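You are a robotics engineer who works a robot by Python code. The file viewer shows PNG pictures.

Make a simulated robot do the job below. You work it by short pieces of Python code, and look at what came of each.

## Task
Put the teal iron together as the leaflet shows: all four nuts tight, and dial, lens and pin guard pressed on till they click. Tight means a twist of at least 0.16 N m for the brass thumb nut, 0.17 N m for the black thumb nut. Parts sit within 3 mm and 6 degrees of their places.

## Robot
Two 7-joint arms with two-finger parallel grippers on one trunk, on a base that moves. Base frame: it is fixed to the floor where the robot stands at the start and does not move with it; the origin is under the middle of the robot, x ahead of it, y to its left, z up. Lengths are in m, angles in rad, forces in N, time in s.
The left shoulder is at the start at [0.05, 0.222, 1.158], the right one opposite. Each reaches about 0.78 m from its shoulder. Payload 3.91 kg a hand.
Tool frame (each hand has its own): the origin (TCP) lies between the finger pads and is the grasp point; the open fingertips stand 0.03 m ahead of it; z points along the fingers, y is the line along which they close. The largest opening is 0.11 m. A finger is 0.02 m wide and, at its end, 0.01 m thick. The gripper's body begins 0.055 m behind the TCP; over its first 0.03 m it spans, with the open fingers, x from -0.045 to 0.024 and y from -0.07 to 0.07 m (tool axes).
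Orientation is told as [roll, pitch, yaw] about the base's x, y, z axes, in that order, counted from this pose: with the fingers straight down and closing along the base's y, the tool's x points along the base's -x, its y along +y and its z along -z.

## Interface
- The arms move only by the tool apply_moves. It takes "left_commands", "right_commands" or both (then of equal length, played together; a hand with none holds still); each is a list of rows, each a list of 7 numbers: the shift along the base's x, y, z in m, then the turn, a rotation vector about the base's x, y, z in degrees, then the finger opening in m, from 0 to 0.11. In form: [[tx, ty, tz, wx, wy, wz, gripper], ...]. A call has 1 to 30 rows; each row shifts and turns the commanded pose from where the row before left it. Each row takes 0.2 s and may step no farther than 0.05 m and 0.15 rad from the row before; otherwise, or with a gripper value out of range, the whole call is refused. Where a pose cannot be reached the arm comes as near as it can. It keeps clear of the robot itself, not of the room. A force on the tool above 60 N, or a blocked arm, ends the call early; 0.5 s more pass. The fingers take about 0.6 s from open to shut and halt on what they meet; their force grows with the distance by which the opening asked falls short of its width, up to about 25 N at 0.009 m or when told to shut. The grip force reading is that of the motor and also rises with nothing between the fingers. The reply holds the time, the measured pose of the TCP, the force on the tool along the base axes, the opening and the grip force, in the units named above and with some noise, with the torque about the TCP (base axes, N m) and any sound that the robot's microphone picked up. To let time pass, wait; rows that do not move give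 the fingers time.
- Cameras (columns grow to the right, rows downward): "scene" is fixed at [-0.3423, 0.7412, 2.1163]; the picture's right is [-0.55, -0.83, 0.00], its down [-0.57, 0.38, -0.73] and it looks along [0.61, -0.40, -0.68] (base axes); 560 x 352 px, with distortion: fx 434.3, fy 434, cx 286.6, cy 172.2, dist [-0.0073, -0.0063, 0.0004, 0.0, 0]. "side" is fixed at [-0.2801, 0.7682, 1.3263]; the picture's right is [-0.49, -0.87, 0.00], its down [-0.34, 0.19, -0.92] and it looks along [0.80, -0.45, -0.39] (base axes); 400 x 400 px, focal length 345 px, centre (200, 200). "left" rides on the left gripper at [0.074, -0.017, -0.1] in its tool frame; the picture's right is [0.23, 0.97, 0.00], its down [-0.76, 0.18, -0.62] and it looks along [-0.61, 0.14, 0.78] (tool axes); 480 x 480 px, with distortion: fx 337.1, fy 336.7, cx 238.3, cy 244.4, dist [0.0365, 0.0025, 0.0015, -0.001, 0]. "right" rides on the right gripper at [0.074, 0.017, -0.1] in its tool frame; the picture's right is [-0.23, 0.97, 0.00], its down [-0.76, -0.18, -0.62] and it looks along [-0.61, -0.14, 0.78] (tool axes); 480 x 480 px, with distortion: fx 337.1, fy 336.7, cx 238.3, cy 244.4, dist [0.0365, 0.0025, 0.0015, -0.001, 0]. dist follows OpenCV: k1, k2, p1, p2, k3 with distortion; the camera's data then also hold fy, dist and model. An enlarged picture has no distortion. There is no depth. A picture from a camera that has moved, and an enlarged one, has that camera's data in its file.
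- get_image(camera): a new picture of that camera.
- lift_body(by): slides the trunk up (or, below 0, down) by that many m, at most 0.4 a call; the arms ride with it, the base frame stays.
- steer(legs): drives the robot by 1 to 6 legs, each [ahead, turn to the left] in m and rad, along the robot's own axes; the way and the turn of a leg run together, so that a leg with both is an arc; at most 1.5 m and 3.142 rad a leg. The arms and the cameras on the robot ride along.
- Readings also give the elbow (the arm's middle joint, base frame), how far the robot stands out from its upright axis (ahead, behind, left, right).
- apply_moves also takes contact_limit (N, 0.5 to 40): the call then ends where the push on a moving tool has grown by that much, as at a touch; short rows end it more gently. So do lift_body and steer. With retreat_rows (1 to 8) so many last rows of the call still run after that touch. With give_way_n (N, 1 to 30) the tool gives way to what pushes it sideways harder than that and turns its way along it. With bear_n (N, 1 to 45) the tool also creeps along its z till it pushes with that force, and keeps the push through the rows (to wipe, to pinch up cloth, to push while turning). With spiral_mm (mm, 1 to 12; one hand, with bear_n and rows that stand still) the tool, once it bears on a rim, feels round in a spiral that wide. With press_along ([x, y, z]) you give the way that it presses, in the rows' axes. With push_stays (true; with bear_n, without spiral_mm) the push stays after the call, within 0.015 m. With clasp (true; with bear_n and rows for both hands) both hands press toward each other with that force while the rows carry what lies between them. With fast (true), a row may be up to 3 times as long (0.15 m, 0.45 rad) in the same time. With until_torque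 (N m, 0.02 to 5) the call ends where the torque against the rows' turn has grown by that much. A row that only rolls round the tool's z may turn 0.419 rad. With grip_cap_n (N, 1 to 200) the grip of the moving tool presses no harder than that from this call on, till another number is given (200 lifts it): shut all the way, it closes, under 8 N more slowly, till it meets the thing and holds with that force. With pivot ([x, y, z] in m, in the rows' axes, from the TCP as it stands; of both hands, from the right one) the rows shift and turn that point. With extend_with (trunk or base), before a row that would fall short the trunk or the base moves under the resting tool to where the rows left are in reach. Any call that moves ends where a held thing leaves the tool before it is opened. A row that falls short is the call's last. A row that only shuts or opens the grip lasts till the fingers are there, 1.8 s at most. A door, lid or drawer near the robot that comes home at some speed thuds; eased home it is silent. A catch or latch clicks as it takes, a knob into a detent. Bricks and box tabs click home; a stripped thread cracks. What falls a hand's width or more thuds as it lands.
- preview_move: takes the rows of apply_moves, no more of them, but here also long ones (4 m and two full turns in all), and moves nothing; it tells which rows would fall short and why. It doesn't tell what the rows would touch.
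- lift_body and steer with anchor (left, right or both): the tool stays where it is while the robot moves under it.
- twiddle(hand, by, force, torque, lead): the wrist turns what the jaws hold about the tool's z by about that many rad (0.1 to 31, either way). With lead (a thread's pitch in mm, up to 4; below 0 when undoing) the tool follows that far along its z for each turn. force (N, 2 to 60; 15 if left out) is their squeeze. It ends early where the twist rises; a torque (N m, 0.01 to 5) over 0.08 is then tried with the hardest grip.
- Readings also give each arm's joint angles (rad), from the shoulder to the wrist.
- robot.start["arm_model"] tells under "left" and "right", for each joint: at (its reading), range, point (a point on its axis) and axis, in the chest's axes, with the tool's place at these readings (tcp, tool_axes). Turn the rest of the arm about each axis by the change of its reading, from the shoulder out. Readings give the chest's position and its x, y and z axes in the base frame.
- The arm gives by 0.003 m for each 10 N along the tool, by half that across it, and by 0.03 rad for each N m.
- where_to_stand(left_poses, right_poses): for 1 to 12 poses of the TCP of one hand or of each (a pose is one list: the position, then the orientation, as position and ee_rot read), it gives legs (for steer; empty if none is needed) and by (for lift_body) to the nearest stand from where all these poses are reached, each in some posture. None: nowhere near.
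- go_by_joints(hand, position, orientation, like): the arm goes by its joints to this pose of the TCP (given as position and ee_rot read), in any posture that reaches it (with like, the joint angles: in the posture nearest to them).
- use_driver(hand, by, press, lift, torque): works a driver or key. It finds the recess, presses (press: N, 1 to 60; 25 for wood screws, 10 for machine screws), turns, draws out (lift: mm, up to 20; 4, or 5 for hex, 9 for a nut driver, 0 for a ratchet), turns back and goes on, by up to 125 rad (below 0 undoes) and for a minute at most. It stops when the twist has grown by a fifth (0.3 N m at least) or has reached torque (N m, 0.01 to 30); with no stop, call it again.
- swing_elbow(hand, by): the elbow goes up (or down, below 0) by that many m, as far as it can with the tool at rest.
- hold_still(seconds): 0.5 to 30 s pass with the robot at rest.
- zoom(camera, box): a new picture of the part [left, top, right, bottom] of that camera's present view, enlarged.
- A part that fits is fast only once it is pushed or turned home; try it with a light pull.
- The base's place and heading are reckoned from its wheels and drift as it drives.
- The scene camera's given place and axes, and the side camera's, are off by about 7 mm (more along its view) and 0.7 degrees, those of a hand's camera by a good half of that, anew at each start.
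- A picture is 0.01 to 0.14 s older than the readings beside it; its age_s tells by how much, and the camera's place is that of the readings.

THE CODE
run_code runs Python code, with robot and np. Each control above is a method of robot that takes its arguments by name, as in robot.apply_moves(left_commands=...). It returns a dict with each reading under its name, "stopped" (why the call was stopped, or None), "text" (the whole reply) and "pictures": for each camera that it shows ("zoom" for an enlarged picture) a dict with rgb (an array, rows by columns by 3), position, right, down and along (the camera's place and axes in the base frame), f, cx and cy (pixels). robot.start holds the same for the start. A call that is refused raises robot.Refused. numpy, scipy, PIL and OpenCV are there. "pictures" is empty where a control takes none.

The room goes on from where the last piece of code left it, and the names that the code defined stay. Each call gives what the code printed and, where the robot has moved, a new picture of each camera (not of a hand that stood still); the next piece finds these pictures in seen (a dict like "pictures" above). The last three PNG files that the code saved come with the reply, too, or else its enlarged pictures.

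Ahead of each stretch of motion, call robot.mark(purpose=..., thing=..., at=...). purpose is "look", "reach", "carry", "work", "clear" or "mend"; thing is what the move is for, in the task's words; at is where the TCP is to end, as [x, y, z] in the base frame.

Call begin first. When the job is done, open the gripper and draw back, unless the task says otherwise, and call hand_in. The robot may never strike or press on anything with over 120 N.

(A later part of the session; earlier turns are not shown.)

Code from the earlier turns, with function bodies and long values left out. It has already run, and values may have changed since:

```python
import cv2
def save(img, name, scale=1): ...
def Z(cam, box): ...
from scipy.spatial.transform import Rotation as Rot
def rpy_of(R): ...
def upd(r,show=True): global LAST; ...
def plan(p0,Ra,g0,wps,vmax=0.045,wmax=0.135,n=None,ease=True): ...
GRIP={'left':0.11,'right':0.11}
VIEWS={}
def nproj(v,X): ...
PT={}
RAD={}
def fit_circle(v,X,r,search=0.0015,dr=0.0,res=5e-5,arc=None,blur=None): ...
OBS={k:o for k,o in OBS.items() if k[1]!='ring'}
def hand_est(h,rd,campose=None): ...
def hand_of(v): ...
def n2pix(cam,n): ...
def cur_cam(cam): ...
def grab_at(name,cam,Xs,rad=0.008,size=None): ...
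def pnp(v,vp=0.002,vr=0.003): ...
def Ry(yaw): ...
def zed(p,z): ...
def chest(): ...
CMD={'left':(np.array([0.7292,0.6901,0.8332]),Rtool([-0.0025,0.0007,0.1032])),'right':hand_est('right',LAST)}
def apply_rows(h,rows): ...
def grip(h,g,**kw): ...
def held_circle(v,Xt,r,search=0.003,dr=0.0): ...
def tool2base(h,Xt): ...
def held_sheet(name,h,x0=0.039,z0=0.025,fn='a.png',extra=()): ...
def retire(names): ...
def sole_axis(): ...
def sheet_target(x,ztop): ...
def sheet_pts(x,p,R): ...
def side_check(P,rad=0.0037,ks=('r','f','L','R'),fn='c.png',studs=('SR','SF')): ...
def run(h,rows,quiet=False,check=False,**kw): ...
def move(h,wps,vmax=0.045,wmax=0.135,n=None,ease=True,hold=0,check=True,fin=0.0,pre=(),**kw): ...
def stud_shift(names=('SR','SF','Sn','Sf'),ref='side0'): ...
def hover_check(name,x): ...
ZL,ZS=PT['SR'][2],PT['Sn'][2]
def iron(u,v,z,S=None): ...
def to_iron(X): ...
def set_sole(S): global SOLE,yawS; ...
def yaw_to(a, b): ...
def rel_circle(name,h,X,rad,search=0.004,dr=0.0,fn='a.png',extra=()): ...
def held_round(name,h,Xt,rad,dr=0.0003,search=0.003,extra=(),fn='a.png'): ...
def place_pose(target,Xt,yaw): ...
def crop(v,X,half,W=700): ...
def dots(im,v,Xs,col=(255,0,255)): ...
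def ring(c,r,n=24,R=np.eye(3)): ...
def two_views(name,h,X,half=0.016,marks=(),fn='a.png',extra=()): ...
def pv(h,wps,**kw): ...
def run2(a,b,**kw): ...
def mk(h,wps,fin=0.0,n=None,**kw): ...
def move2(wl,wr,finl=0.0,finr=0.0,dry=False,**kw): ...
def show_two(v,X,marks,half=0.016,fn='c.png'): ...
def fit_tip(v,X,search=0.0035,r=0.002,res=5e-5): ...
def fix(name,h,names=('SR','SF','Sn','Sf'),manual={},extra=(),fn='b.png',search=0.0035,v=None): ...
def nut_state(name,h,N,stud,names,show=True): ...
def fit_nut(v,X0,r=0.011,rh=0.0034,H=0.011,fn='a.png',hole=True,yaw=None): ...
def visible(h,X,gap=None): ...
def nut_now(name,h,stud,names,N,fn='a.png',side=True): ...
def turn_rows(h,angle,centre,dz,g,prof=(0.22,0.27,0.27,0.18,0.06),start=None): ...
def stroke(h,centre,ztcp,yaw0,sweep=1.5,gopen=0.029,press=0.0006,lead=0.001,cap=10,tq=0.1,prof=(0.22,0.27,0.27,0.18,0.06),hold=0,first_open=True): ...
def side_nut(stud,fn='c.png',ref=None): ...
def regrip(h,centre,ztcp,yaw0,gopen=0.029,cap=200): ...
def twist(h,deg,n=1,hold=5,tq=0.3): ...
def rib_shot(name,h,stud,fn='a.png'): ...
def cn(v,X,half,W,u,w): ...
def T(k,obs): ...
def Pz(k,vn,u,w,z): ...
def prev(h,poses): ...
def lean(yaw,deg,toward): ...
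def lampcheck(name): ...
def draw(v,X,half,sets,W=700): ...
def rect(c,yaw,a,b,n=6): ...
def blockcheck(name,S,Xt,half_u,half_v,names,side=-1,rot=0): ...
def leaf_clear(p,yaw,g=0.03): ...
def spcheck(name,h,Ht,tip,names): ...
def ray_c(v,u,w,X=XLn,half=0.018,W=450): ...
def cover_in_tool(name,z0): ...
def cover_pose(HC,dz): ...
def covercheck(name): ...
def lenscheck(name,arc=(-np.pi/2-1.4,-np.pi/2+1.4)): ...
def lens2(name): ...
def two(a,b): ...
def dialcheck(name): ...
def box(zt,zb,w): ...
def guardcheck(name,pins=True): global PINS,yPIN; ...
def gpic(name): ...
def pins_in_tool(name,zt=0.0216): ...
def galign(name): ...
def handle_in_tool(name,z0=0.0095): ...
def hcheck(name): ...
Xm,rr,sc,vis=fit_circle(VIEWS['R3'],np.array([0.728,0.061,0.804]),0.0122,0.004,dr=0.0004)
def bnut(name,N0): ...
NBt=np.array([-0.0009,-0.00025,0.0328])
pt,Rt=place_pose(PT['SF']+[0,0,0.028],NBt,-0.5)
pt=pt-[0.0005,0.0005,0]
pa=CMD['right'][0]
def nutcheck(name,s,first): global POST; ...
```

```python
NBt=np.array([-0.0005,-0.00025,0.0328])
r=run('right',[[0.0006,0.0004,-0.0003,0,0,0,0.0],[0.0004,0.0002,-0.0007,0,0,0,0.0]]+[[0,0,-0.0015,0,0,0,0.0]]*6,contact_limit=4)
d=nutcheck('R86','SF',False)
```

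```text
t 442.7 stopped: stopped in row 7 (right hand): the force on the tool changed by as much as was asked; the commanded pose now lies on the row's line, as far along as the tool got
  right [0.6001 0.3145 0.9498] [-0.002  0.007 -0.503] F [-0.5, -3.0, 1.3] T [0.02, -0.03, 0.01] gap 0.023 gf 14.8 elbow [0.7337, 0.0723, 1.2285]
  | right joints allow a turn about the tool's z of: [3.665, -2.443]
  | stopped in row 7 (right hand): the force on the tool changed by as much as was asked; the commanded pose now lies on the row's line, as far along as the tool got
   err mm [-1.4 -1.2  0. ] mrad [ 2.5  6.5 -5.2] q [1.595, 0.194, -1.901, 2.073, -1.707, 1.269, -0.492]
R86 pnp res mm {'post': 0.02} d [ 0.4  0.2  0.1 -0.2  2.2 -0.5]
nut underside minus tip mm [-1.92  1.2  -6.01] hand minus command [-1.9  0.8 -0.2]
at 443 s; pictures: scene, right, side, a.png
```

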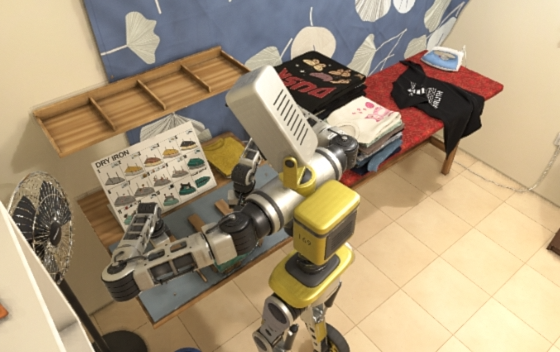

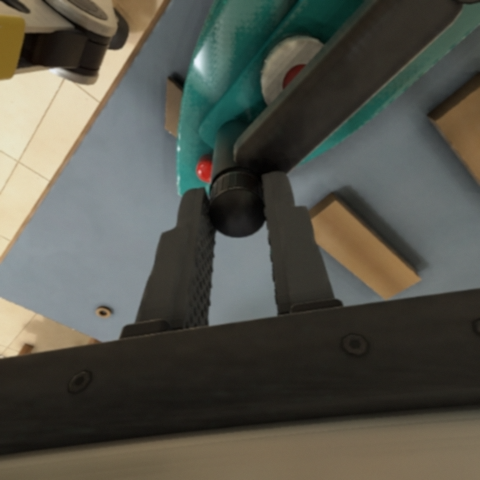

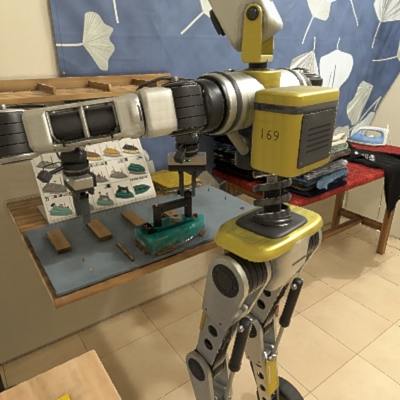

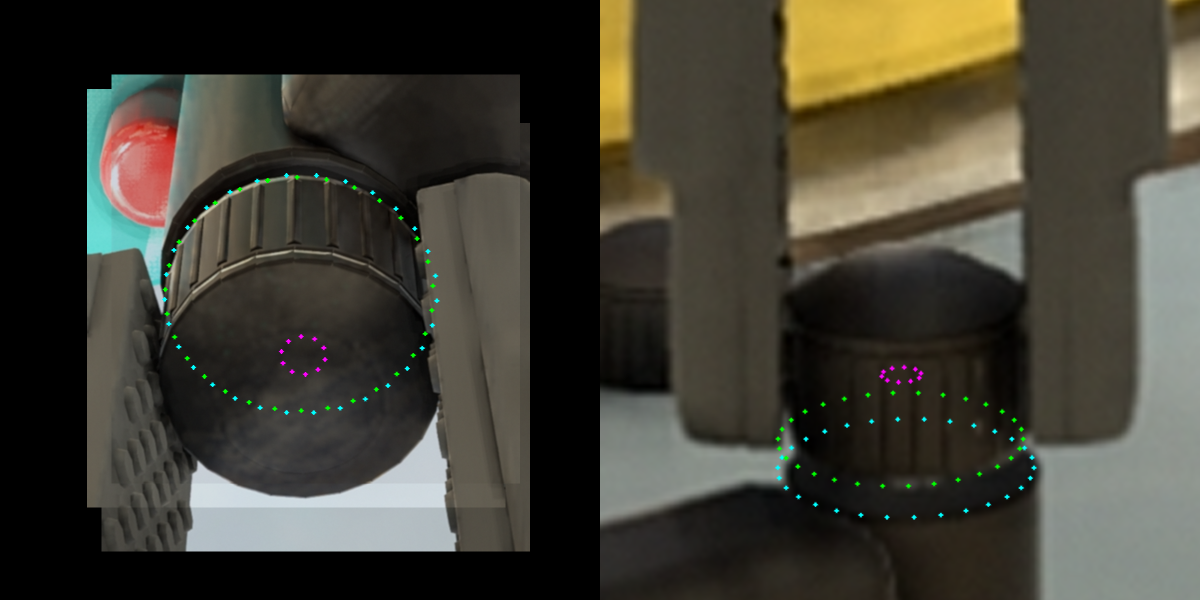

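```python
robot.mark(purpose='work',thing='black thumb nut',at=(CMD['right'][0]-[0,0,0.004]).tolist())
r=run('right',[[0.0002,-0.0006,-0.0003,0,0,0,0.0]])
r=upd(robot.twiddle(hand='right',by=28.0,force=12,lead=1.0)); print(r['text'])
CMD['right']=hand_est('right',r); GRIP['right']=r['right_finger_gap']
vs=grab_at('side9','side',[PT['SF']],rad=0.03)
save(draw(vs,PT['SF'],0.03,[ring(zed(PT['SF'],0.913),0.0123,30),ring(zed(PT['SF'],0.926),0.0121,30)],W=600),'a.png')
```

```text
t 443.0 stopped: None
  right [0.6001 0.3145 0.9498] [ 0.     0.007 -0.503] F [-0.1, -2.4, 0.6] T [-0.06, -0.02, 0.02] gap 0.023 gf 15.0 elbow [0.7359, 0.0733, 1.228]
  | right joints allow a turn about the tool's z of: [3.665, -2.443]
   err mm [-1.5 -0.5  0.3] mrad [ 3.9  5.2 -4.9] q [1.595, 0.194, -1.901, 2.073, -1.709, 1.269, -0.492]
time_s: 509.9
left_position: [0.6224, 0.6285, 0.9376]
left_ee_rot: [-0.003, 0.003, -1.466]
left_force: [0.2, -0.5, -0.2]
left_mean force: [-0.11, 0.12, -0.03]
left_torque: [-0.01, 0.01, 0.03]
left_finger_gap: 0.0534
left_grasp_force: 0.2
left_joint angles: [1.333, 1.223, -1.641, 2.014, 1.367, -1.346, -0.899]
left_elbow: [0.3792, 0.7598, 1.1961]
right_position: [0.6008, 0.3152, 0.9449]
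right_ee_rot: [-0.016, 0.0, 2.449]
right_force: [-0.1, 1.1, 0.1]
right_mean force: [0.07, -0.22, 0.36]
right_torque: [0.0, -0.01, 0.02]
right_finger_gap: 0.0365
right_grasp_force: 0.0
right_joint angles: [0.976, 0.239, -1.393, 2.082, -2.093, 1.847, 2.651]
right_elbow: [0.6884, 0.0522, 1.0632]
trunk travel left (down, up): [-0.468, 0.014]
robot x, y, heading: [0.3367, 0.24, 0.247]
stands out: [0.431, 0.293, 0.559, 0.334]
chest position: [0.3346, 0.2422, 1.2265]
chest axes: [[0.9696, 0.2448, 0.0], [-0.2448, 0.9696, 0.0], [0.0, 0.0, 1.0]]
fingers rolled: 22.166
strokes: 8
at 510 s; pictures: scene, right, side, a.png
```

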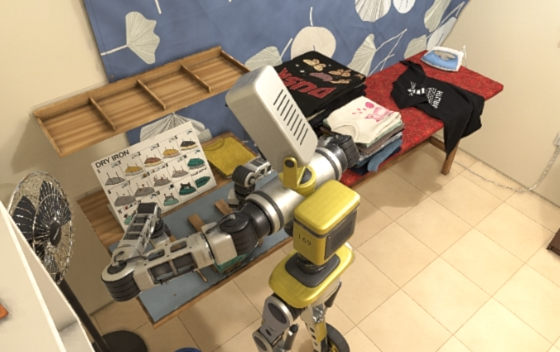

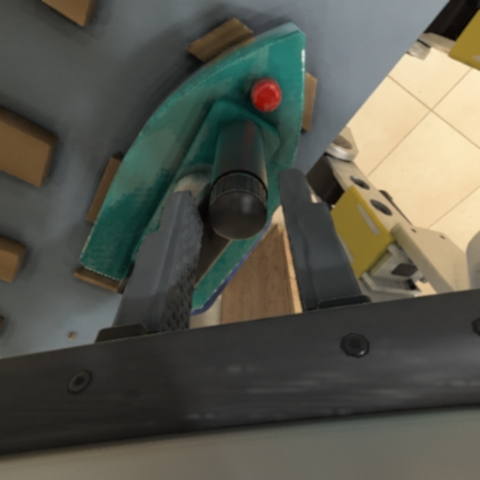

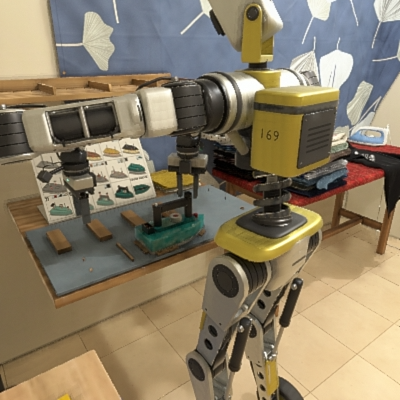

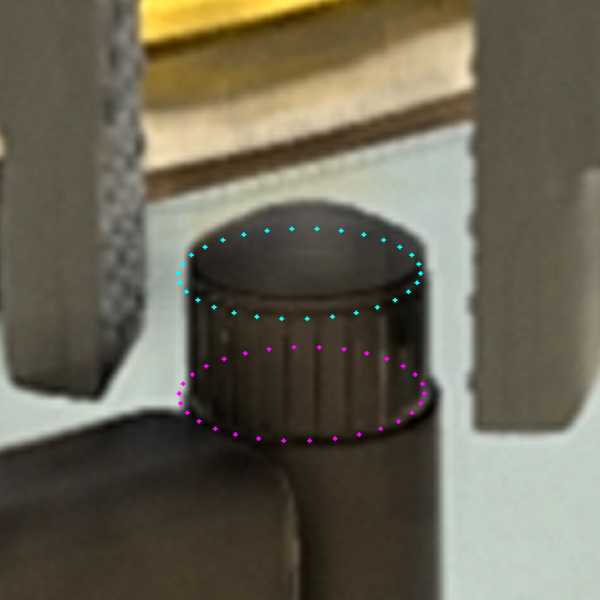

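```python
def nutpos(name,s,zguess):
    h='right'; v=grab_at(name,h,[zed(PT[s],zguess+0.008)],rad=0.02); p,Rh=hand_of(v); y=rpy_of(Rh)[2]
    Xa,ra,sc,v1=fit_circle(v,zed(PT[s],zguess+0.013),0.0121,0.003)
    print('rim (if its base is at %.4f) in tool'%zguess,np.round((Xa-p)@Rh*1000,2),'minus stud',np.round((Xa-PT[s])[:2]*1000,2),'hand',p)
    a=draw(v,zed(PT[s],0.92),0.022,[ring(Xa,0.0121,30),ring(Xa-[0,0,0.013],0.0123,30),ring(zed(Xa,0.913),0.0129,30)],W=600)
    box=[int(c) for c in (np.array(n2pix('side',nproj(VIEWS['side9'],zed(PT[s],0.918))))+[-10,-10]).tolist()]
    b=Z('side',box+[box[0]+20,box[1]+20])['rgb']
    save(np.hstack([cv2.resize(a,(600,600)),cv2.resize(np.clip(b*2.2,0,255).astype(np.uint8),(600,600),interpolation=cv2.INTER_CUBIC)]),'a.png'); return Xa,v
Xa,v=nutpos('R87','SF',0.9146)
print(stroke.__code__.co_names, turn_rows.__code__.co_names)
print(np.round(turn_rows('right',-1.5,CMD['right'][0],-0.001,0.0),4))
```

```text
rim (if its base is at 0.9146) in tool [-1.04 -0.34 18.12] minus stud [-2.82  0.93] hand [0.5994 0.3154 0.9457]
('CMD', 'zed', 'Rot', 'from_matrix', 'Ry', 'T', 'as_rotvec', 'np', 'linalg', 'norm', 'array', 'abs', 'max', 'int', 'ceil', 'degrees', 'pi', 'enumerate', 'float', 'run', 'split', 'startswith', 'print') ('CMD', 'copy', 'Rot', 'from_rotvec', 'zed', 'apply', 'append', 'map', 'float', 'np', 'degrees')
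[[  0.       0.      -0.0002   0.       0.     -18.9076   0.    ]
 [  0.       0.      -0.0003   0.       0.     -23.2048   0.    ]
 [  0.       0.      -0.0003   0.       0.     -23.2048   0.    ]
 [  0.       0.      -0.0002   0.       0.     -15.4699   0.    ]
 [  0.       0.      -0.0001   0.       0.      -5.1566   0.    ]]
at 510 s; pictures: a.png
```

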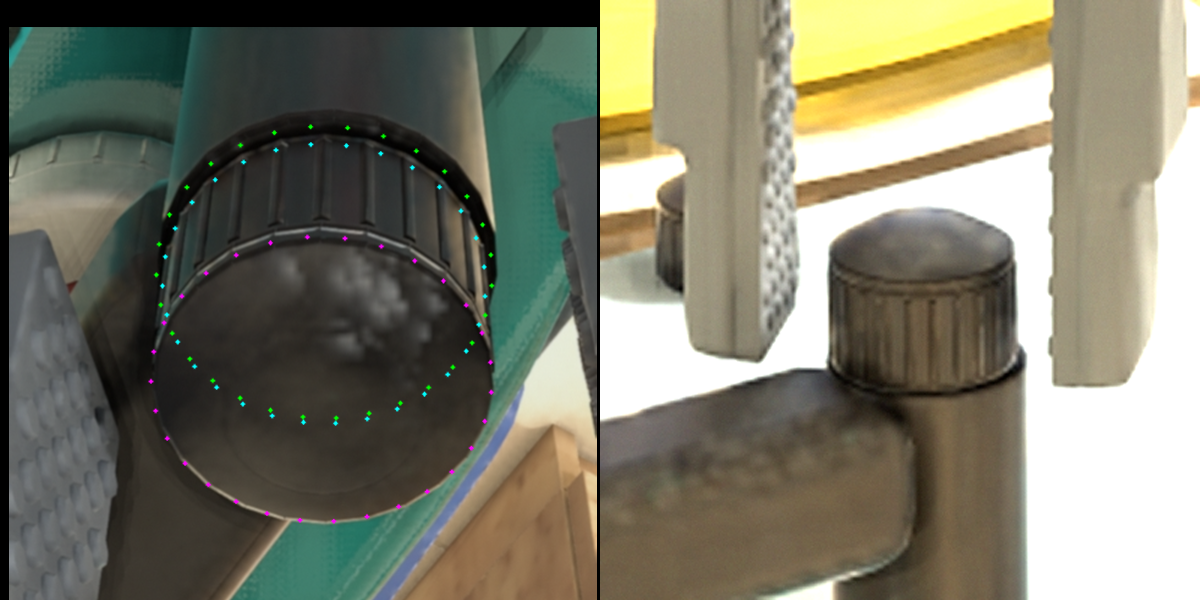

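```python
stud_shift(); print(CMD['right'][0],rpy_of(CMD['right'][1]))
def bstroke(c,z,yaw0,sweep,cap=12,tq=0.08,gopen=0.034,pre_open=False):
    h='right'; p,Rc=CMD[h]; y=rpy_of(Rc)[2]
    while y>yaw0: y-=2*np.pi
    n=int(np.ceil((yaw0-y)/0.38)); w=np.ones(n); w[0]=w[-1]=0.7 if n>2 else 1; w/=w.sum()
    if (yaw0-y)*w.max()>0.41: n+=1; w=np.ones(n); w[0]=w[-1]=0.7; w/=w.sum()
    d=zed(c,z)-p; Rz=Rot.from_rotvec([0,0,yaw0-y]).as_matrix(); tilt=Rot.from_matrix(Ry(yaw0)@(Rz@Rc).T).as_rotvec()
    rows=[[0,0,0,0,0,0,gopen]] if pre_open else []
    rows+=[list(map(float,d*a))+[0,0,float(np.degrees((yaw0-y)*a)),gopen] for a in w]
    if np.linalg.norm(tilt)>0.002: rows.append([0,0,0]+list(map(float,np.degrees(tilt)))+[0.03])
    rows.append([0,0,0,0,0,0,0.0])
    r=run(h,rows,check=True,grip_cap_n=cap)
    n=int(np.ceil(sweep/0.33))+1; w=np.ones(n); w[0]=0.6; w[-1]=0.5; w/=w.sum()
    r=run(h,[[0,0,-(sweep/2/np.pi*0.001+0.0002)*a,0,0,-float(np.degrees(sweep*a)),0.0] for a in w],until_torque=tq); return r
CF=np.array([0.6014,0.3153,0])
r=bstroke(CF,0.9472,-0.8,2.8)
Xa,v=nutpos('R88','SF',0.9135)
```

```text
stud shift across side view {'SR': (-2.23, 0.5), 'SF': (-2.23, 0.49), 'Sn': (-3.68, 0.2), 'Sf': (2.23, 0.63)}
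[0.5999 0.3157 0.9455] [-0.0158 -0.0003  2.4495]
t 513.0 stopped: None
  right [0.6016 0.3146 0.9464] [-0.003 -0.001 -0.804] F [-1.5, -3.1, 0.7] T [-0.03, 0.02, 0.01] gap 0.023 gf 12.0 elbow [0.7311, 0.0585, 1.164]
  | right joints allow a turn about the tool's z of: [3.491, -2.793]
   err mm [-0.4 -1.  -0.9] mrad [-3.   2.5 -2.4] q [1.361, 0.241, -1.721, 2.066, -1.841, 1.496, -0.243]
t 515.7 stopped: stopped in row 10 (right hand): the torque grew by the amount asked; the commanded pose is now the measured one
  right [0.5997 0.3147 0.9458] [-0.002 -0.01   2.754] F [-0.9, 0.2, 0.1] T [0.02, 0.03, -0.04] gap 0.023 gf 12.4 elbow [0.7049, 0.0468, 1.0968]
  | right joints allow a turn about the tool's z of: [0.698, -5.411]
  | stopped in row 10 (right hand): the torque grew by the amount asked; the commanded pose is now the measured one
   err mm [0. 0. 0.] mrad [0. 0. 0.] q [1.114, 0.255, -1.508, 2.068, -1.983, 1.721, 2.402]
rim (if its base is at 0.9135) in tool [-0.65 -0.27 19.69] minus stud [-3.01 -0.17] hand [0.5994 0.3149 0.9462]
at 516 s; pictures: scene, right, side, a.png
```

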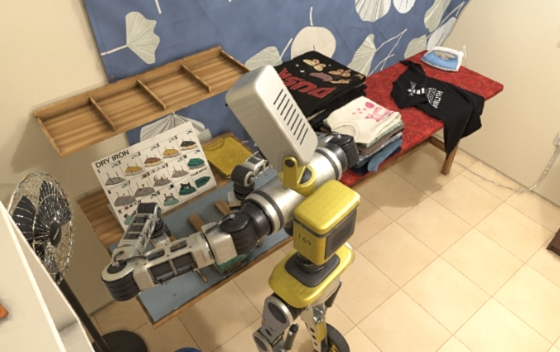

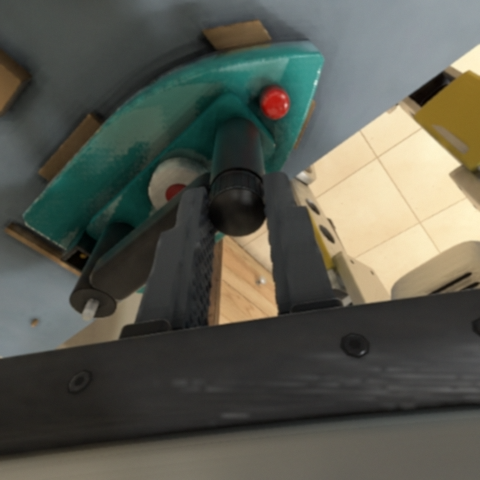

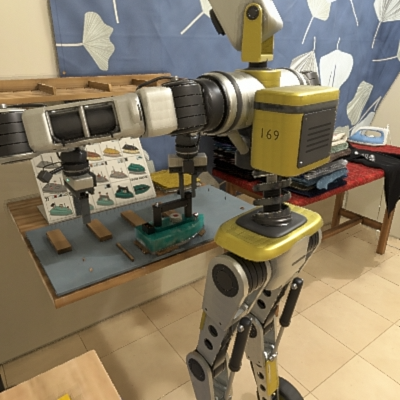

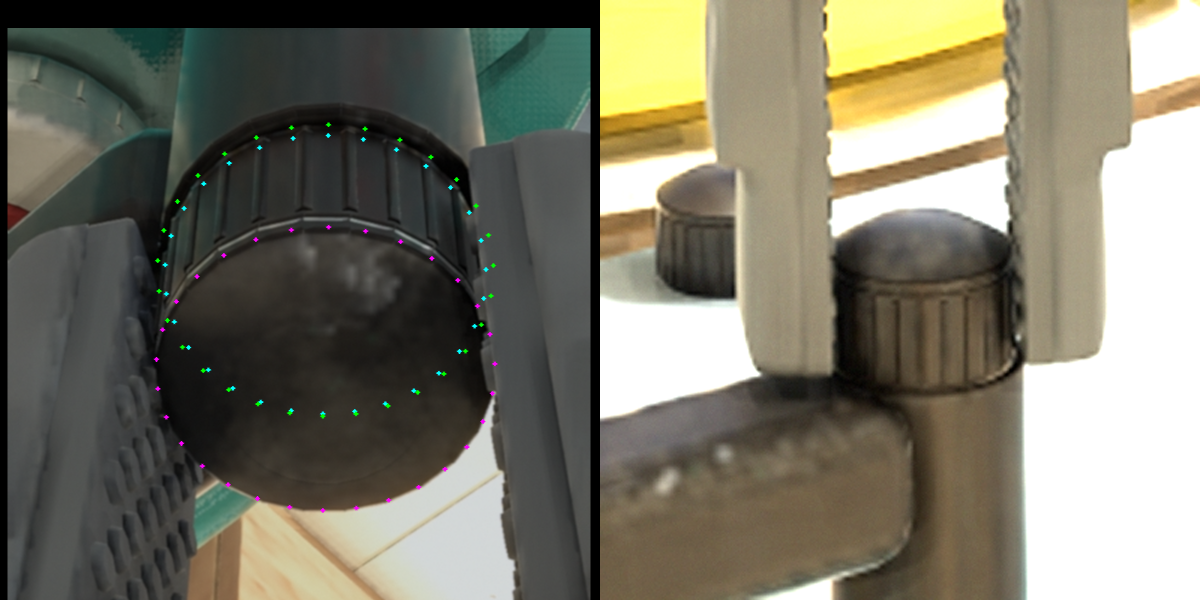

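```python
import inspect
print(CMD, GRIP)
save(Z('side',[130,185,210,265])['rgb'],'c.png',2.2)
```

```text
{'left': (array([0.625, 0.63 , 0.94 ]), array([[-0.1055,  0.9944, -0.    ],
       [ 0.9944,  0.1055,  0.    ],
       [-0.    ,  0.    , -1.    ]])), 'right': (array([0.5999, 0.3146, 0.9458]), array([[ 0.9257, -0.3782, -0.0082],
       [-0.3782, -0.9257,  0.0042],
       [-0.0092, -0.0008, -1.    ]]))} {'left': 0.054, 'right': 0.0}
at 516 s; pictures: c.png
```

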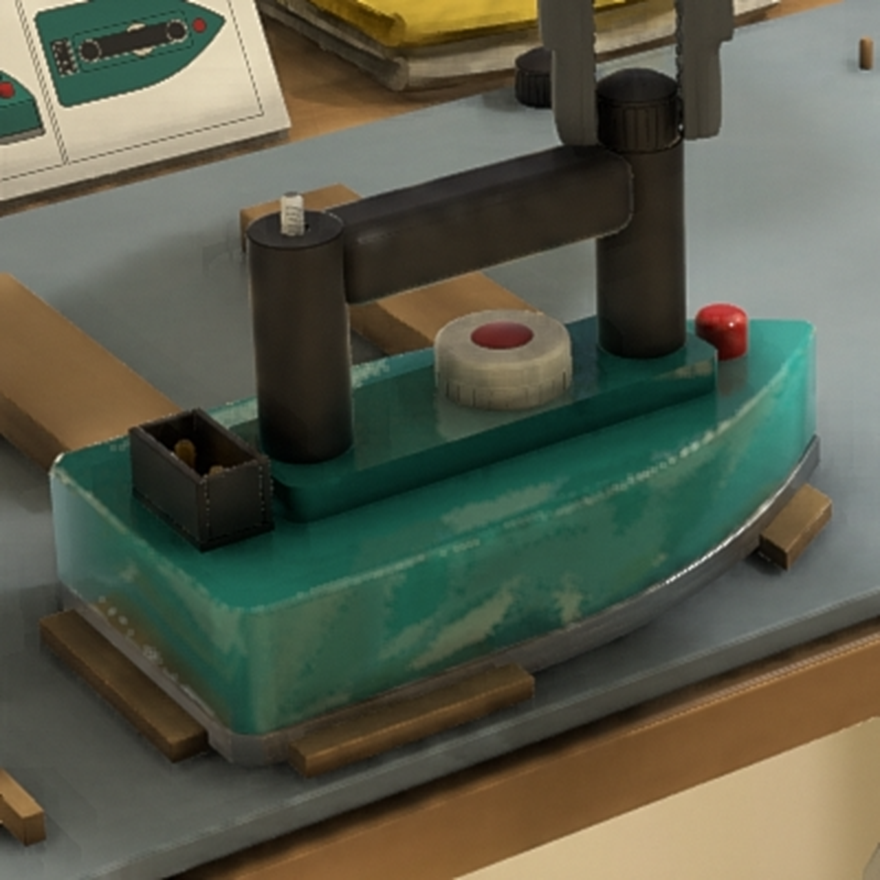

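```python
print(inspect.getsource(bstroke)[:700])
robot.mark(purpose='work',thing='black thumb nut',at=[0.600,0.315,0.946])
r=twist('right',20,n=3,hold=4,tq=0.15)
```

```text
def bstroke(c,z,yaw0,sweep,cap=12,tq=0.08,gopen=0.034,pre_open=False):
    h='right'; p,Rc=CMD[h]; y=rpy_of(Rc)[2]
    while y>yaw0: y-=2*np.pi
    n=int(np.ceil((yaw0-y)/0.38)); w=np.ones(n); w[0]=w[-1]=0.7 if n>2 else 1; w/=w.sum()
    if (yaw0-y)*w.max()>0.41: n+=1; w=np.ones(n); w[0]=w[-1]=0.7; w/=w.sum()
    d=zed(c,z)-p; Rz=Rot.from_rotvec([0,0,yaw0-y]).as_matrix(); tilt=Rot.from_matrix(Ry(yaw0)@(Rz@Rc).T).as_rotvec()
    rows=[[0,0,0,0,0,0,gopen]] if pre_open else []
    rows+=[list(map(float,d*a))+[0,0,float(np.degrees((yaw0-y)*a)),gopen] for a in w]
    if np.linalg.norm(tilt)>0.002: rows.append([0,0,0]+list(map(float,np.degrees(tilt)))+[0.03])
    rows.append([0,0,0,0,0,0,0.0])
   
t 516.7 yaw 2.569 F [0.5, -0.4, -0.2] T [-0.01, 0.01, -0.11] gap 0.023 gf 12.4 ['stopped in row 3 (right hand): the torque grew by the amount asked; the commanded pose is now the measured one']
at 517 s; pictures: scene, right, side
```

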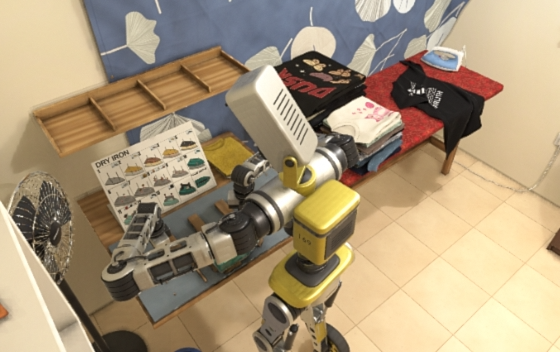

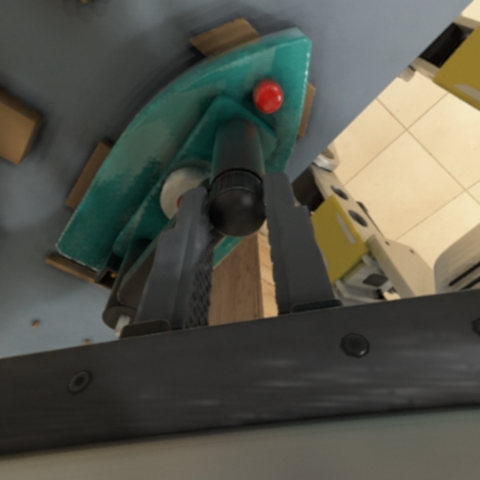

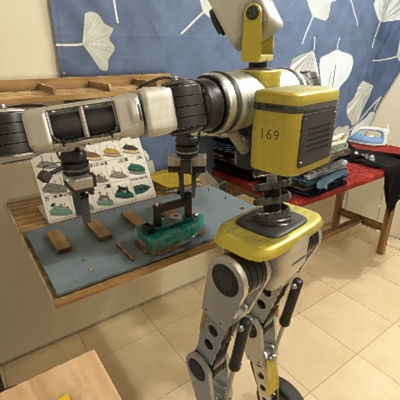

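```python
CF=np.array([0.6012,0.3150,0.0])
robot.mark(purpose='work',thing='black thumb nut',at=[0.601,0.315,0.947])
y=rpy_of(CMD['right'][1])[2]; print(y)
r=regrip('right',CF,0.9472,y+1.3,gopen=0.033,cap=200)
print(r['right_force'],r['right_torque'],r['right_finger_gap'],r['right_grasp_force'])
r=twist('right',6,n=1,hold=4,tq=0.5)
```

```text
2.5687468213890963
t 519.8 stopped: None
  right [0.6    0.316  0.9461] [ 0.005 -0.001 -2.409] F [2.7, -1.3, -1.1] T [0.0, -0.02, 0.0] gap 0.0231 gf 24.9 elbow [0.7207, 0.0544, 1.1317]
  | right joints allow a turn about the tool's z of: [1.745, -4.363]
   err mm [-0.7  0.5 -0.5] mrad [-3.8 -2.7  3.7] q [1.246, 0.248, -1.618, 2.066, -1.909, 1.614, 1.337]
[2.7, -1.3, -1.1] [0.0, -0.02, 0.0] 0.0231 24.9
t 520.9 yaw -2.515 F [2.0, -0.5, -0.6] T [0.04, 0.03, 0.12] gap 0.0229 gf 25.4 []
at 521 s; pictures: scene, right, side
```

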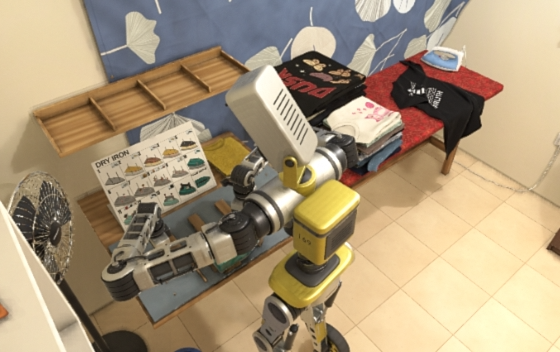

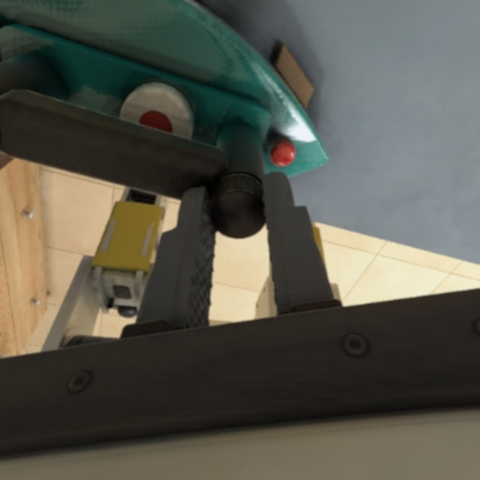

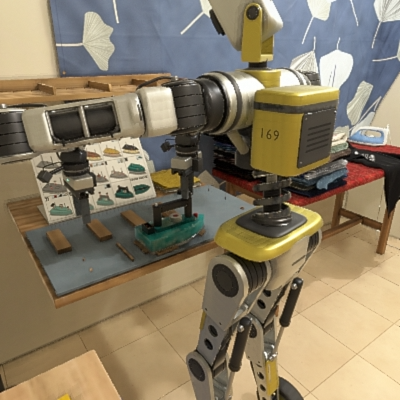

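```python
for i in range(5):
    r=twist('right',8,n=1,hold=4,tq=0.5)
    if r['right_torque'][2]>=0.24 or r['stopped'] or 'heard' in r['text']: break
```

```text
t 522.0 yaw -2.648 F [2.0, -1.8, 0.0] T [0.01, -0.1, 0.14] gap 0.0228 gf 25.2 []
t 523.1 yaw -2.791 F [1.1, -0.2, -0.5] T [0.02, -0.02, 0.07] gap 0.0226 gf 25.1 []
t 524.6 yaw -2.93 F [-0.4, -1.1, 0.1] T [-0.01, -0.03, 0.13] gap 0.0227 gf 24.9 []
t 525.7 yaw -3.07 F [0.4, -0.5, 0.3] T [0.07, 0.02, 0.2] gap 0.0227 gf 24.9 []
t 526.8 yaw 3.076 F [0.5, -0.6, -0.5] T [-0.07, 0.03, 0.25] gap 0.0227 gf 25.5 []
at 527 s; pictures: scene, right, side
```

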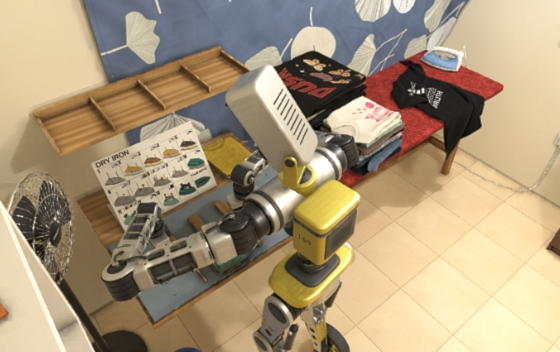

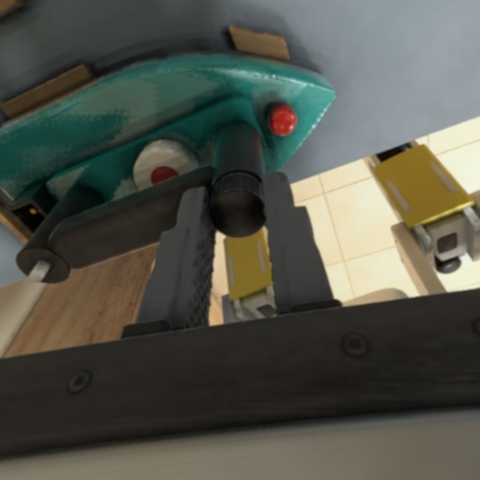

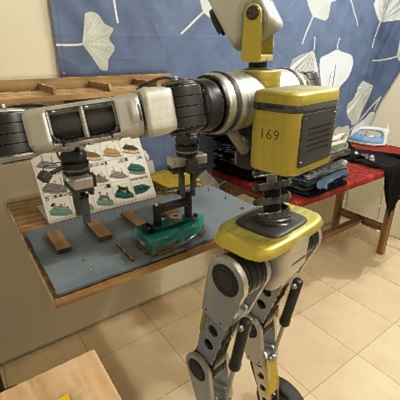

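```python
r=robot.get_image(camera='right'); print([k for k in r.keys()]); print(r['text'][:600])
```

```text
['stopped', 'text', 'taken', 'pictures']
taken
at 527 s; pictures: none, as the robot has not moved
```

```python
def tavg(h,n=4):
    T=[]
    for i in range(n):
        r=robot.hold_still(seconds=0.5); T.append(r[h+'_torque'])
    print(T, 'mean',np.round(np.mean(T,0),3)); return np.mean(T,0),r
T,r=tavg('right',4); print(r['text'])
```

```text
[[-0.07, -0.02, 0.09], [-0.1, -0.01, 0.09], [0.08, 0.0, 0.13], [-0.03, -0.01, 0.04]] mean [-0.03  -0.01   0.088]
time_s: 528.9
left_position: [0.6225, 0.6285, 0.9376]
left_ee_rot: [-0.003, 0.003, -1.466]
left_force: [0.3, -0.4, -0.1]
left_mean force: [0.16, 0.04, 0.02]
left_torque: [0.01, 0.03, 0.0]
left_finger_gap: 0.0534
left_grasp_force: 0.0
left_joint angles: [1.332, 1.223, -1.641, 2.012, 1.365, -1.344, -0.899]
left_elbow: [0.3752, 0.7609, 1.1958]
right_position: [0.6013, 0.3145, 0.9471]
right_ee_rot: [0.003, -0.003, 3.073]
right_force: [-0.4, -1.5, 0.1]
right_mean force: [-0.27, -0.37, -0.17]
right_torque: [-0.03, -0.01, 0.04]
right_finger_gap: 0.0227
right_grasp_force: 25.3
right_joint angles: [1.152, 0.251, -1.534, 2.066, -1.96, 1.7, 2.096]
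right_elbow: [0.7144, 0.0518, 1.1091]
trunk travel left (down, up): [-0.469, 0.014]
robot x, y, heading: [0.3336, 0.242, 0.251]
stands out: [0.431, 0.293, 0.559, 0.332]
chest position: [0.3355, 0.2407, 1.2272]
chest axes: [[0.9696, 0.2448, -0.0001], [-0.2448, 0.9696, 0.0], [0.0001, 0.0, 1.0]]
at 529 s; pictures: scene, side
```

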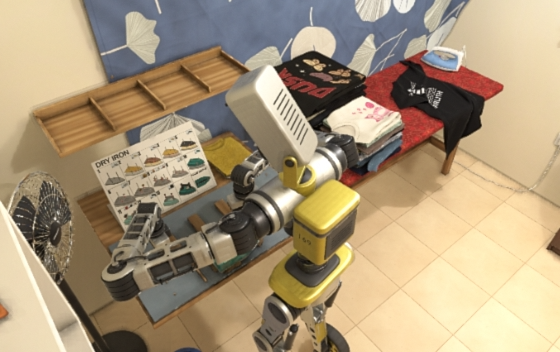

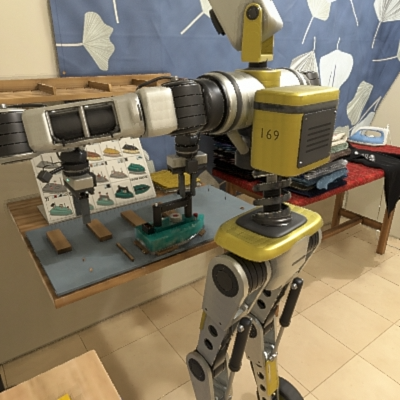

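```python
r=twist('right',40,n=16,hold=0,tq=0.22)
```

```text
t 529.7 yaw 3.041 F [-0.2, 0.2, 0.8] T [0.03, -0.03, -0.14] gap 0.0228 gf 25.3 ['stopped in row 3 (right hand): the torque grew by the amount asked; the commanded pose is now the measured one']
at 530 s; pictures: scene, side
```

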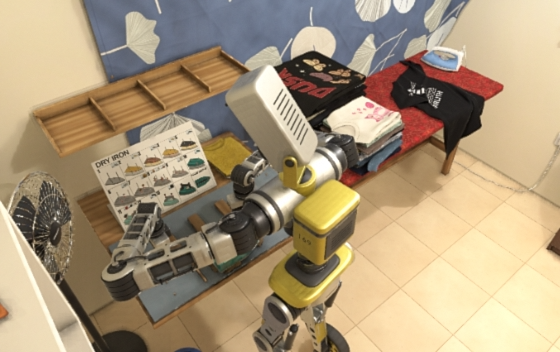

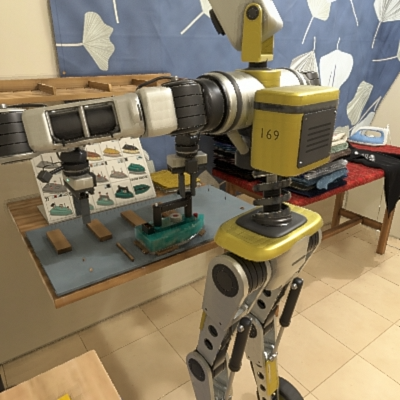

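```python
for k in list(VIEWS)[-14:]:
    v=VIEWS[k]
    try:
        p,Rh=hand_of(v); print(k,v.cam,np.round(p,4),np.round(rpy_of(Rh),3))
    except Exception as e: print(k,getattr(v,'cam',None))
print(NBt, PT['SR'], PT['SF'])
a=Z('scene',[150,120,290,208])['rgb']; save(a,'a.png',1.6)
save(Z('side',[120,150,220,250])['rgb'],'c.png',2.0)
```

```text
R80 right [0.5946 0.3715 1.0043] [ 0.003  0.009 -1.463]
R80b right [0.5946 0.3715 1.0043] [ 0.003  0.009 -1.463]
side7 side [-0.179   0.7103  1.2796] [ 2.45  1.22 -1.24]
R81 right [0.5938 0.3707 0.9854] [ 0.003  0.007 -1.462]
side8 side [-0.179   0.7103  1.2796] [ 2.45  1.22 -1.24]
R82 right [0.7273 0.0613 0.8257] [ 0.006  0.007 -0.705]
R83 right [0.7272 0.0609 0.8238] [ 0.006  0.009 -0.705]
R84 right [0.5989 0.3168 0.9828] [ 0.005  0.01  -0.504]
side9 side [-0.179   0.7103  1.2796] [ 2.45  1.22 -1.24]
R84b right [0.6012 0.3157 0.9836] [ 0.005  0.01  -0.504]
R85 right [0.6003 0.3151 0.9562] [ 0.006  0.009 -0.505]
R86 right [0.5998 0.3172 0.9499] [-0.     0.007 -0.505]
R87 right [0.5994 0.3154 0.9457] [-0.016 -0.001  2.45 ]
R88 right [0.5994 0.3149 0.9462] [-0.001 -0.009  2.754]
[-0.0005 -0.0003  0.0328] [0.59   0.425  0.9231] [0.6018 0.3157 0.9231]
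at 530 s; pictures: a.png, c.png
```

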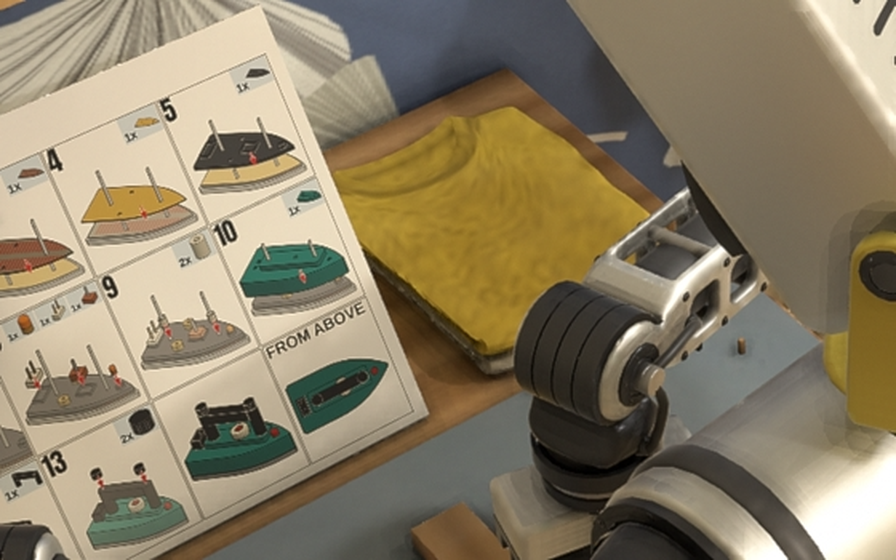

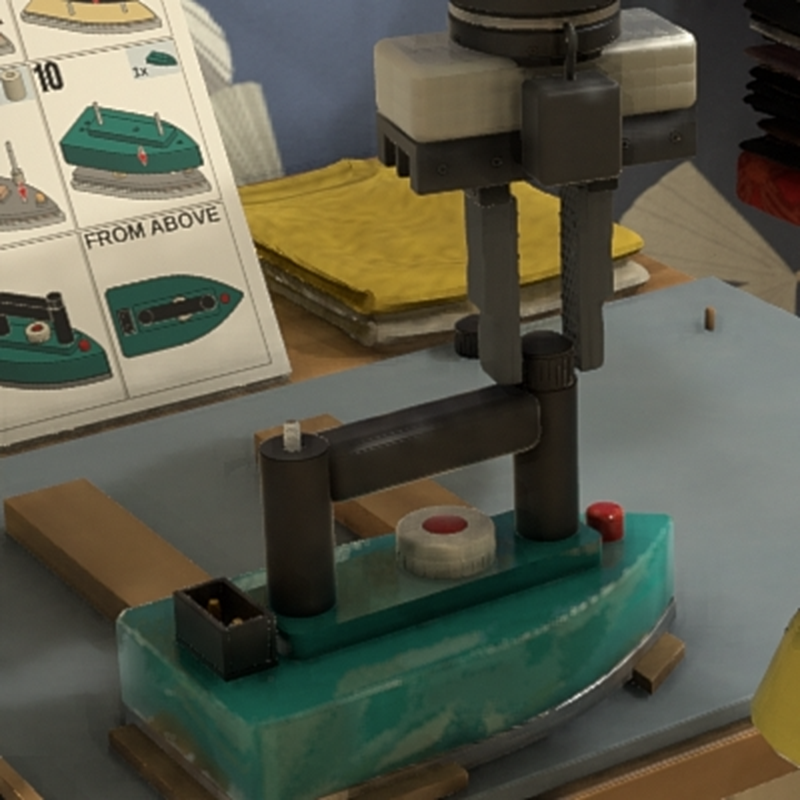

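```python
pc,Rc_=cur_cam('side')
def side_ray(u,v_):
    d=Rc_@np.array([(u-200)/345,(v_-200)/345,1.0]); return d
def onz(u,v_,z):
    d=side_ray(u,v_); return pc+d*(z-pc[2])/d[2]
for nm,(u,v_),z in [('leaflet corner',(290,378),0.79),('shirt corner',(368,344),0.79),('shirt right',(648,283),0.79),('nut2 base front',(474,357),0.791)]:
    print(nm,np.round(onz(120+u/8-0.5,150+v_/8-0.5,z),3))
N2=np.array([0.9135,0.1925,0.80])
p,R=CMD['right']; y0=rpy_of(R)[2]; print(p,rpy_of(R))
def rollpath(h,wps,yaws,grips,pre=(),vmax=0.045,wmax=0.3):
    return
for yw in (-0.4,):
    Rn=Ry(y0)
    rows=[[0,0,0,0,0,0,0.038]]
    w1=Rot.from_matrix(Rn@R.T).as_rotvec()
    rows.append([0,0,0.012]+list(map(float,np.degrees(w1)))+[0.038])
    p1=p+[0,0,0.012]
    rows+=plan(p1,Rn,0.038,[(zed(p,0.985),Ry(y0+0.25),None),([0.72,0.265,0.985],Ry(y0+1.3),None),([0.885,0.2,0.92],Ry(yw-0.15),None),(zed(N2,0.868),Ry(yw),None)],0.045,0.3)
    print(len(rows)); print(robot.preview_move(right_commands=rows)['text'])
    print(np.round(np.array(rows),3))
```

```text
leaflet corner [0.936 0.289 0.79 ]
shirt corner [0.959 0.236 0.79 ]
shirt right [0.965 0.065 0.79 ]
nut2 base front [0.913 0.197 0.791]
[0.6015 0.3147 0.9475] [-0.0001 -0.0031  3.04  ]
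14
every row is in reach
[[ 0.     0.     0.     0.     0.     0.     0.038]
 [ 0.     0.     0.012 -0.021 -0.179  0.     0.038]
 [ 0.     0.     0.018  0.     0.     8.119  0.038]
 [ 0.006 -0.003  0.007  0.     0.    16.237  0.038]
 [ 0.029 -0.012  0.     0.     0.    16.237  0.038]
 [ 0.039 -0.016  0.     0.     0.    15.456  0.038]
 [ 0.039 -0.016  0.     0.     0.    15.672  0.038]
 [ 0.034 -0.014 -0.002  0.     0.    16.237  0.038]
 [ 0.036 -0.015 -0.009  0.     0.    16.237  0.038]
 [ 0.036 -0.015 -0.014  0.     0.    16.237  0.038]
 [ 0.034 -0.013 -0.018  0.     0.    16.237  0.038]
 [ 0.028 -0.01  -0.02   0.     0.    16.237  0.038]
 [ 0.022 -0.006 -0.034  0.     0.     7.214  0.038]
 [ 0.008 -0.002 -0.02   0.     0.     2.784  0.038]]
at 530 s; pictures: scene, side
```

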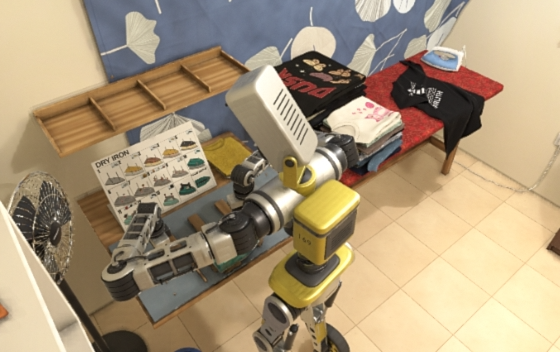

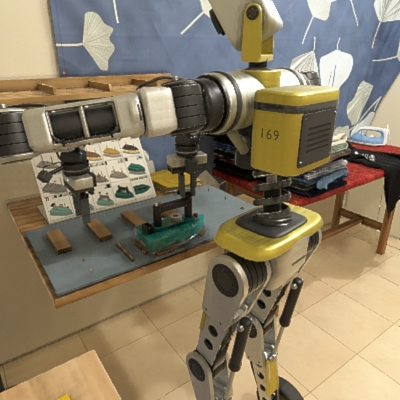

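```python
robot.mark(purpose='reach',thing='second black thumb nut',at=[0.9135,0.1925,0.868])
r=run('right',rows,check=True)
v=grab_at('R89','right',[N2],rad=0.02); p,Rh=hand_of(v); y=rpy_of(Rh)[2]
Xa,ra,sc,v1=fit_circle(v,zed(N2,0.804),0.0121,0.004,dr=0.0003)
Xb,rb,sc2,v2=fit_circle(v,zed(Xa,0.791),0.0123,0.003,arc=(y-0.9,y+0.9))
print(Xa,ra,sc,Xb,sc2,'hand',p,'cmd',CMD['right'][0])
a=draw(v,zed(Xa,0.8),0.03,[ring(Xa,0.0121,30),ring(Xb,0.0123,30)],W=600); save(a,'a.png')
```

```text
Traceback (most recent call last):
  File "code199", line 2, in <module>
    r=run('right',rows,check=True)
  File "code34", line 7, in run
    r=upd(robot.apply_moves(**{h+'_commands':rows},**kw)); GRIP[h]=rows[-1][6]
          ~~~~~~~~~~~~~~~~~^^^^^^^^^^^^^^^^^^^^^^^^^^^^^
Refused: row 4 steps farther than a row can; nothing moved
at 530 s; pictures: scene, side
```

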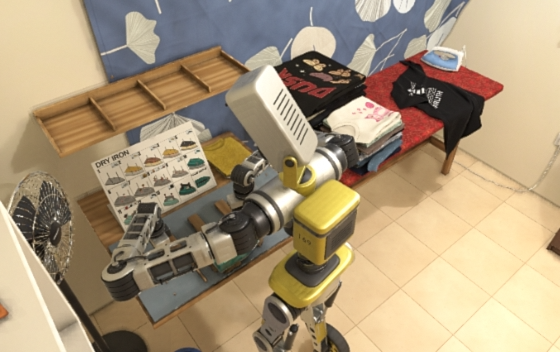

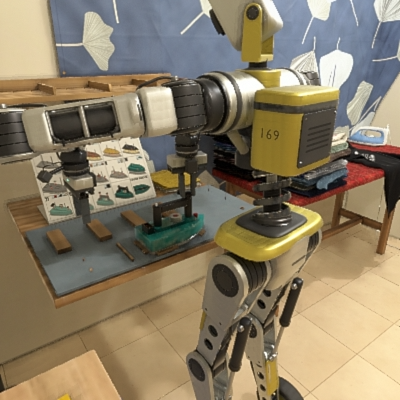

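```python
p,R=CMD['right']; y0=rpy_of(R)[2]; yw=-0.45; Rn=Ry(y0)
rows=[[0,0,0,0,0,0,0.038]]
w1=Rot.from_matrix(Rn@R.T).as_rotvec()
rows.append([0,0,0.012]+list(map(float,np.degrees(w1)))+[0.038])
p1=p+[0,0,0.012]
rows+=plan(p1,Rn,0.038,[(zed(p,0.985),Ry(y0+0.2),None),([0.72,0.265,0.985],Ry(y0+1.2),None),([0.885,0.2,0.92],Ry(yw-0.3),None),(zed(N2,0.868),Ry(yw),None)],0.045,0.145)
print(len(rows))
robot.mark(purpose='reach',thing='second black thumb nut',at=[0.9135,0.1925,0.868])
r=run('right',rows,check=True)
v=grab_at('R89','right',[N2],rad=0.02); p,Rh=hand_of(v); y=rpy_of(Rh)[2]
Xa,ra,sc,v1=fit_circle(v,zed(N2,0.804),0.0121,0.004,dr=0.0003)
Xb,rb,sc2,v2=fit_circle(v,zed(Xa,0.791),0.0123,0.003,arc=(y-0.9,y+0.9))
print(Xa,ra,sc,Xb,sc2,'hand',p,'cmd',CMD['right'][0])
a=draw(v,zed(Xa,0.8),0.03,[ring(Xa,0.0121,30),ring(Xb,0.0123,30)],W=600); save(a,'a.png')
```

```text
23
t 535.0 stopped: None
  right [0.9146 0.1933 0.8665] [-0.002 -0.001 -0.44 ] F [-1.6, -0.5, -0.9] T [-0.01, 0.0, 0.0] gap 0.0377 gf 0.0 elbow [0.7222, -0.0002, 1.1438]
  | right joints allow a turn about the tool's z of: [4.887, -1.047]
   err mm [ 2.1  0.7 -1.2] mrad [-1.7 -0.8  9.6] q [1.264, 0.44, -1.616, 1.031, -1.726, 1.279, -1.833]
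[0.9141 0.1909 0.804 ] 0.012074999999999997 0.42063473664529627 [0.914 0.191 0.791] 0.3226967452241134 hand [0.9147 0.1934 0.8672] cmd [0.9135 0.1925 0.868 ]
at 535 s; pictures: scene, right, side, a.png
```

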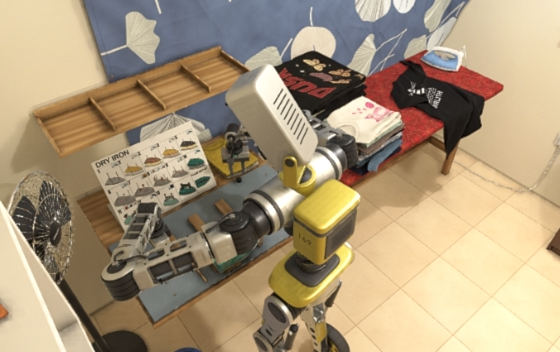

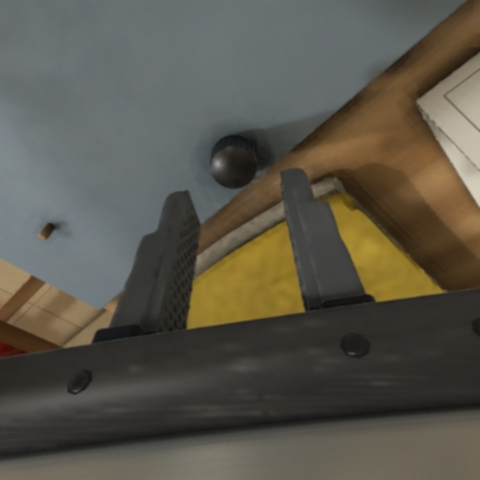

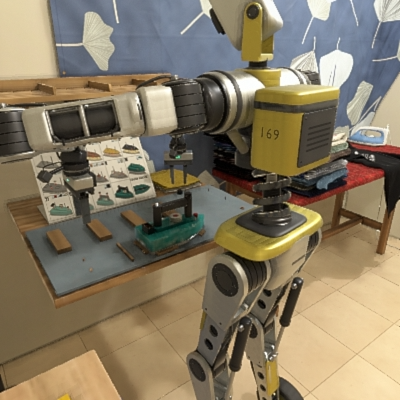

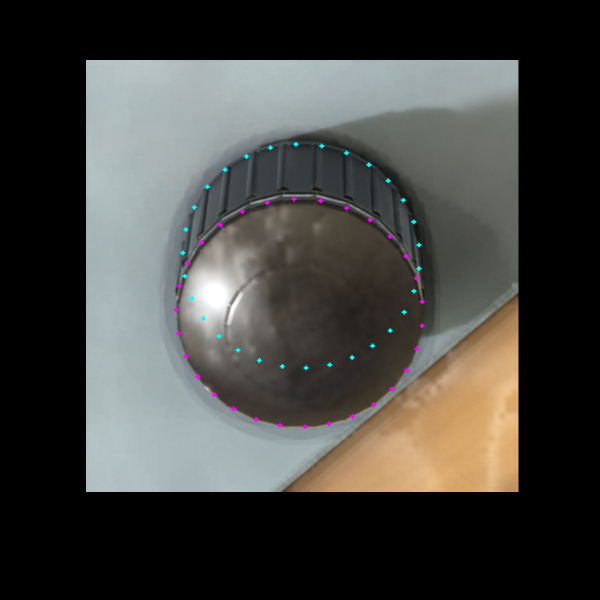

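```python
N2=np.array([0.914,0.191,0.80])
robot.mark(purpose='reach',thing='second black thumb nut',at=[0.914,0.191,0.8245])
r=move('right',[(np.array([0.9134,0.1905,0.8250]),None,None)],vmax=0.018,fin=0.008)
print(bnut('R90',N2))
```

```text
t 536.4 stopped: None
  right [0.9146 0.1919 0.8262] [-0.002 -0.001 -0.442] F [0.7, -0.5, -0.8] T [-0.01, -0.04, 0.0] gap 0.0377 gf 0.0 elbow [0.7161, 0.0113, 1.1208]
  | right joints allow a turn about the tool's z of: [4.887, -1.047]
   err mm [1.7 0.5 0.4] mrad [-1.6 -0.4  7.7] q [1.192, 0.391, -1.628, 0.918, -1.738, 1.201, -1.883]
rim [ 0.01  0.81 21.4 ] 24.3 base [ 0.42  0.98 34.4 ]
(array([0.    , 0.0008, 0.0214]), array([0.0004, 0.001 , 0.0344]))
at 536 s; pictures: scene, right, side, a.png
```

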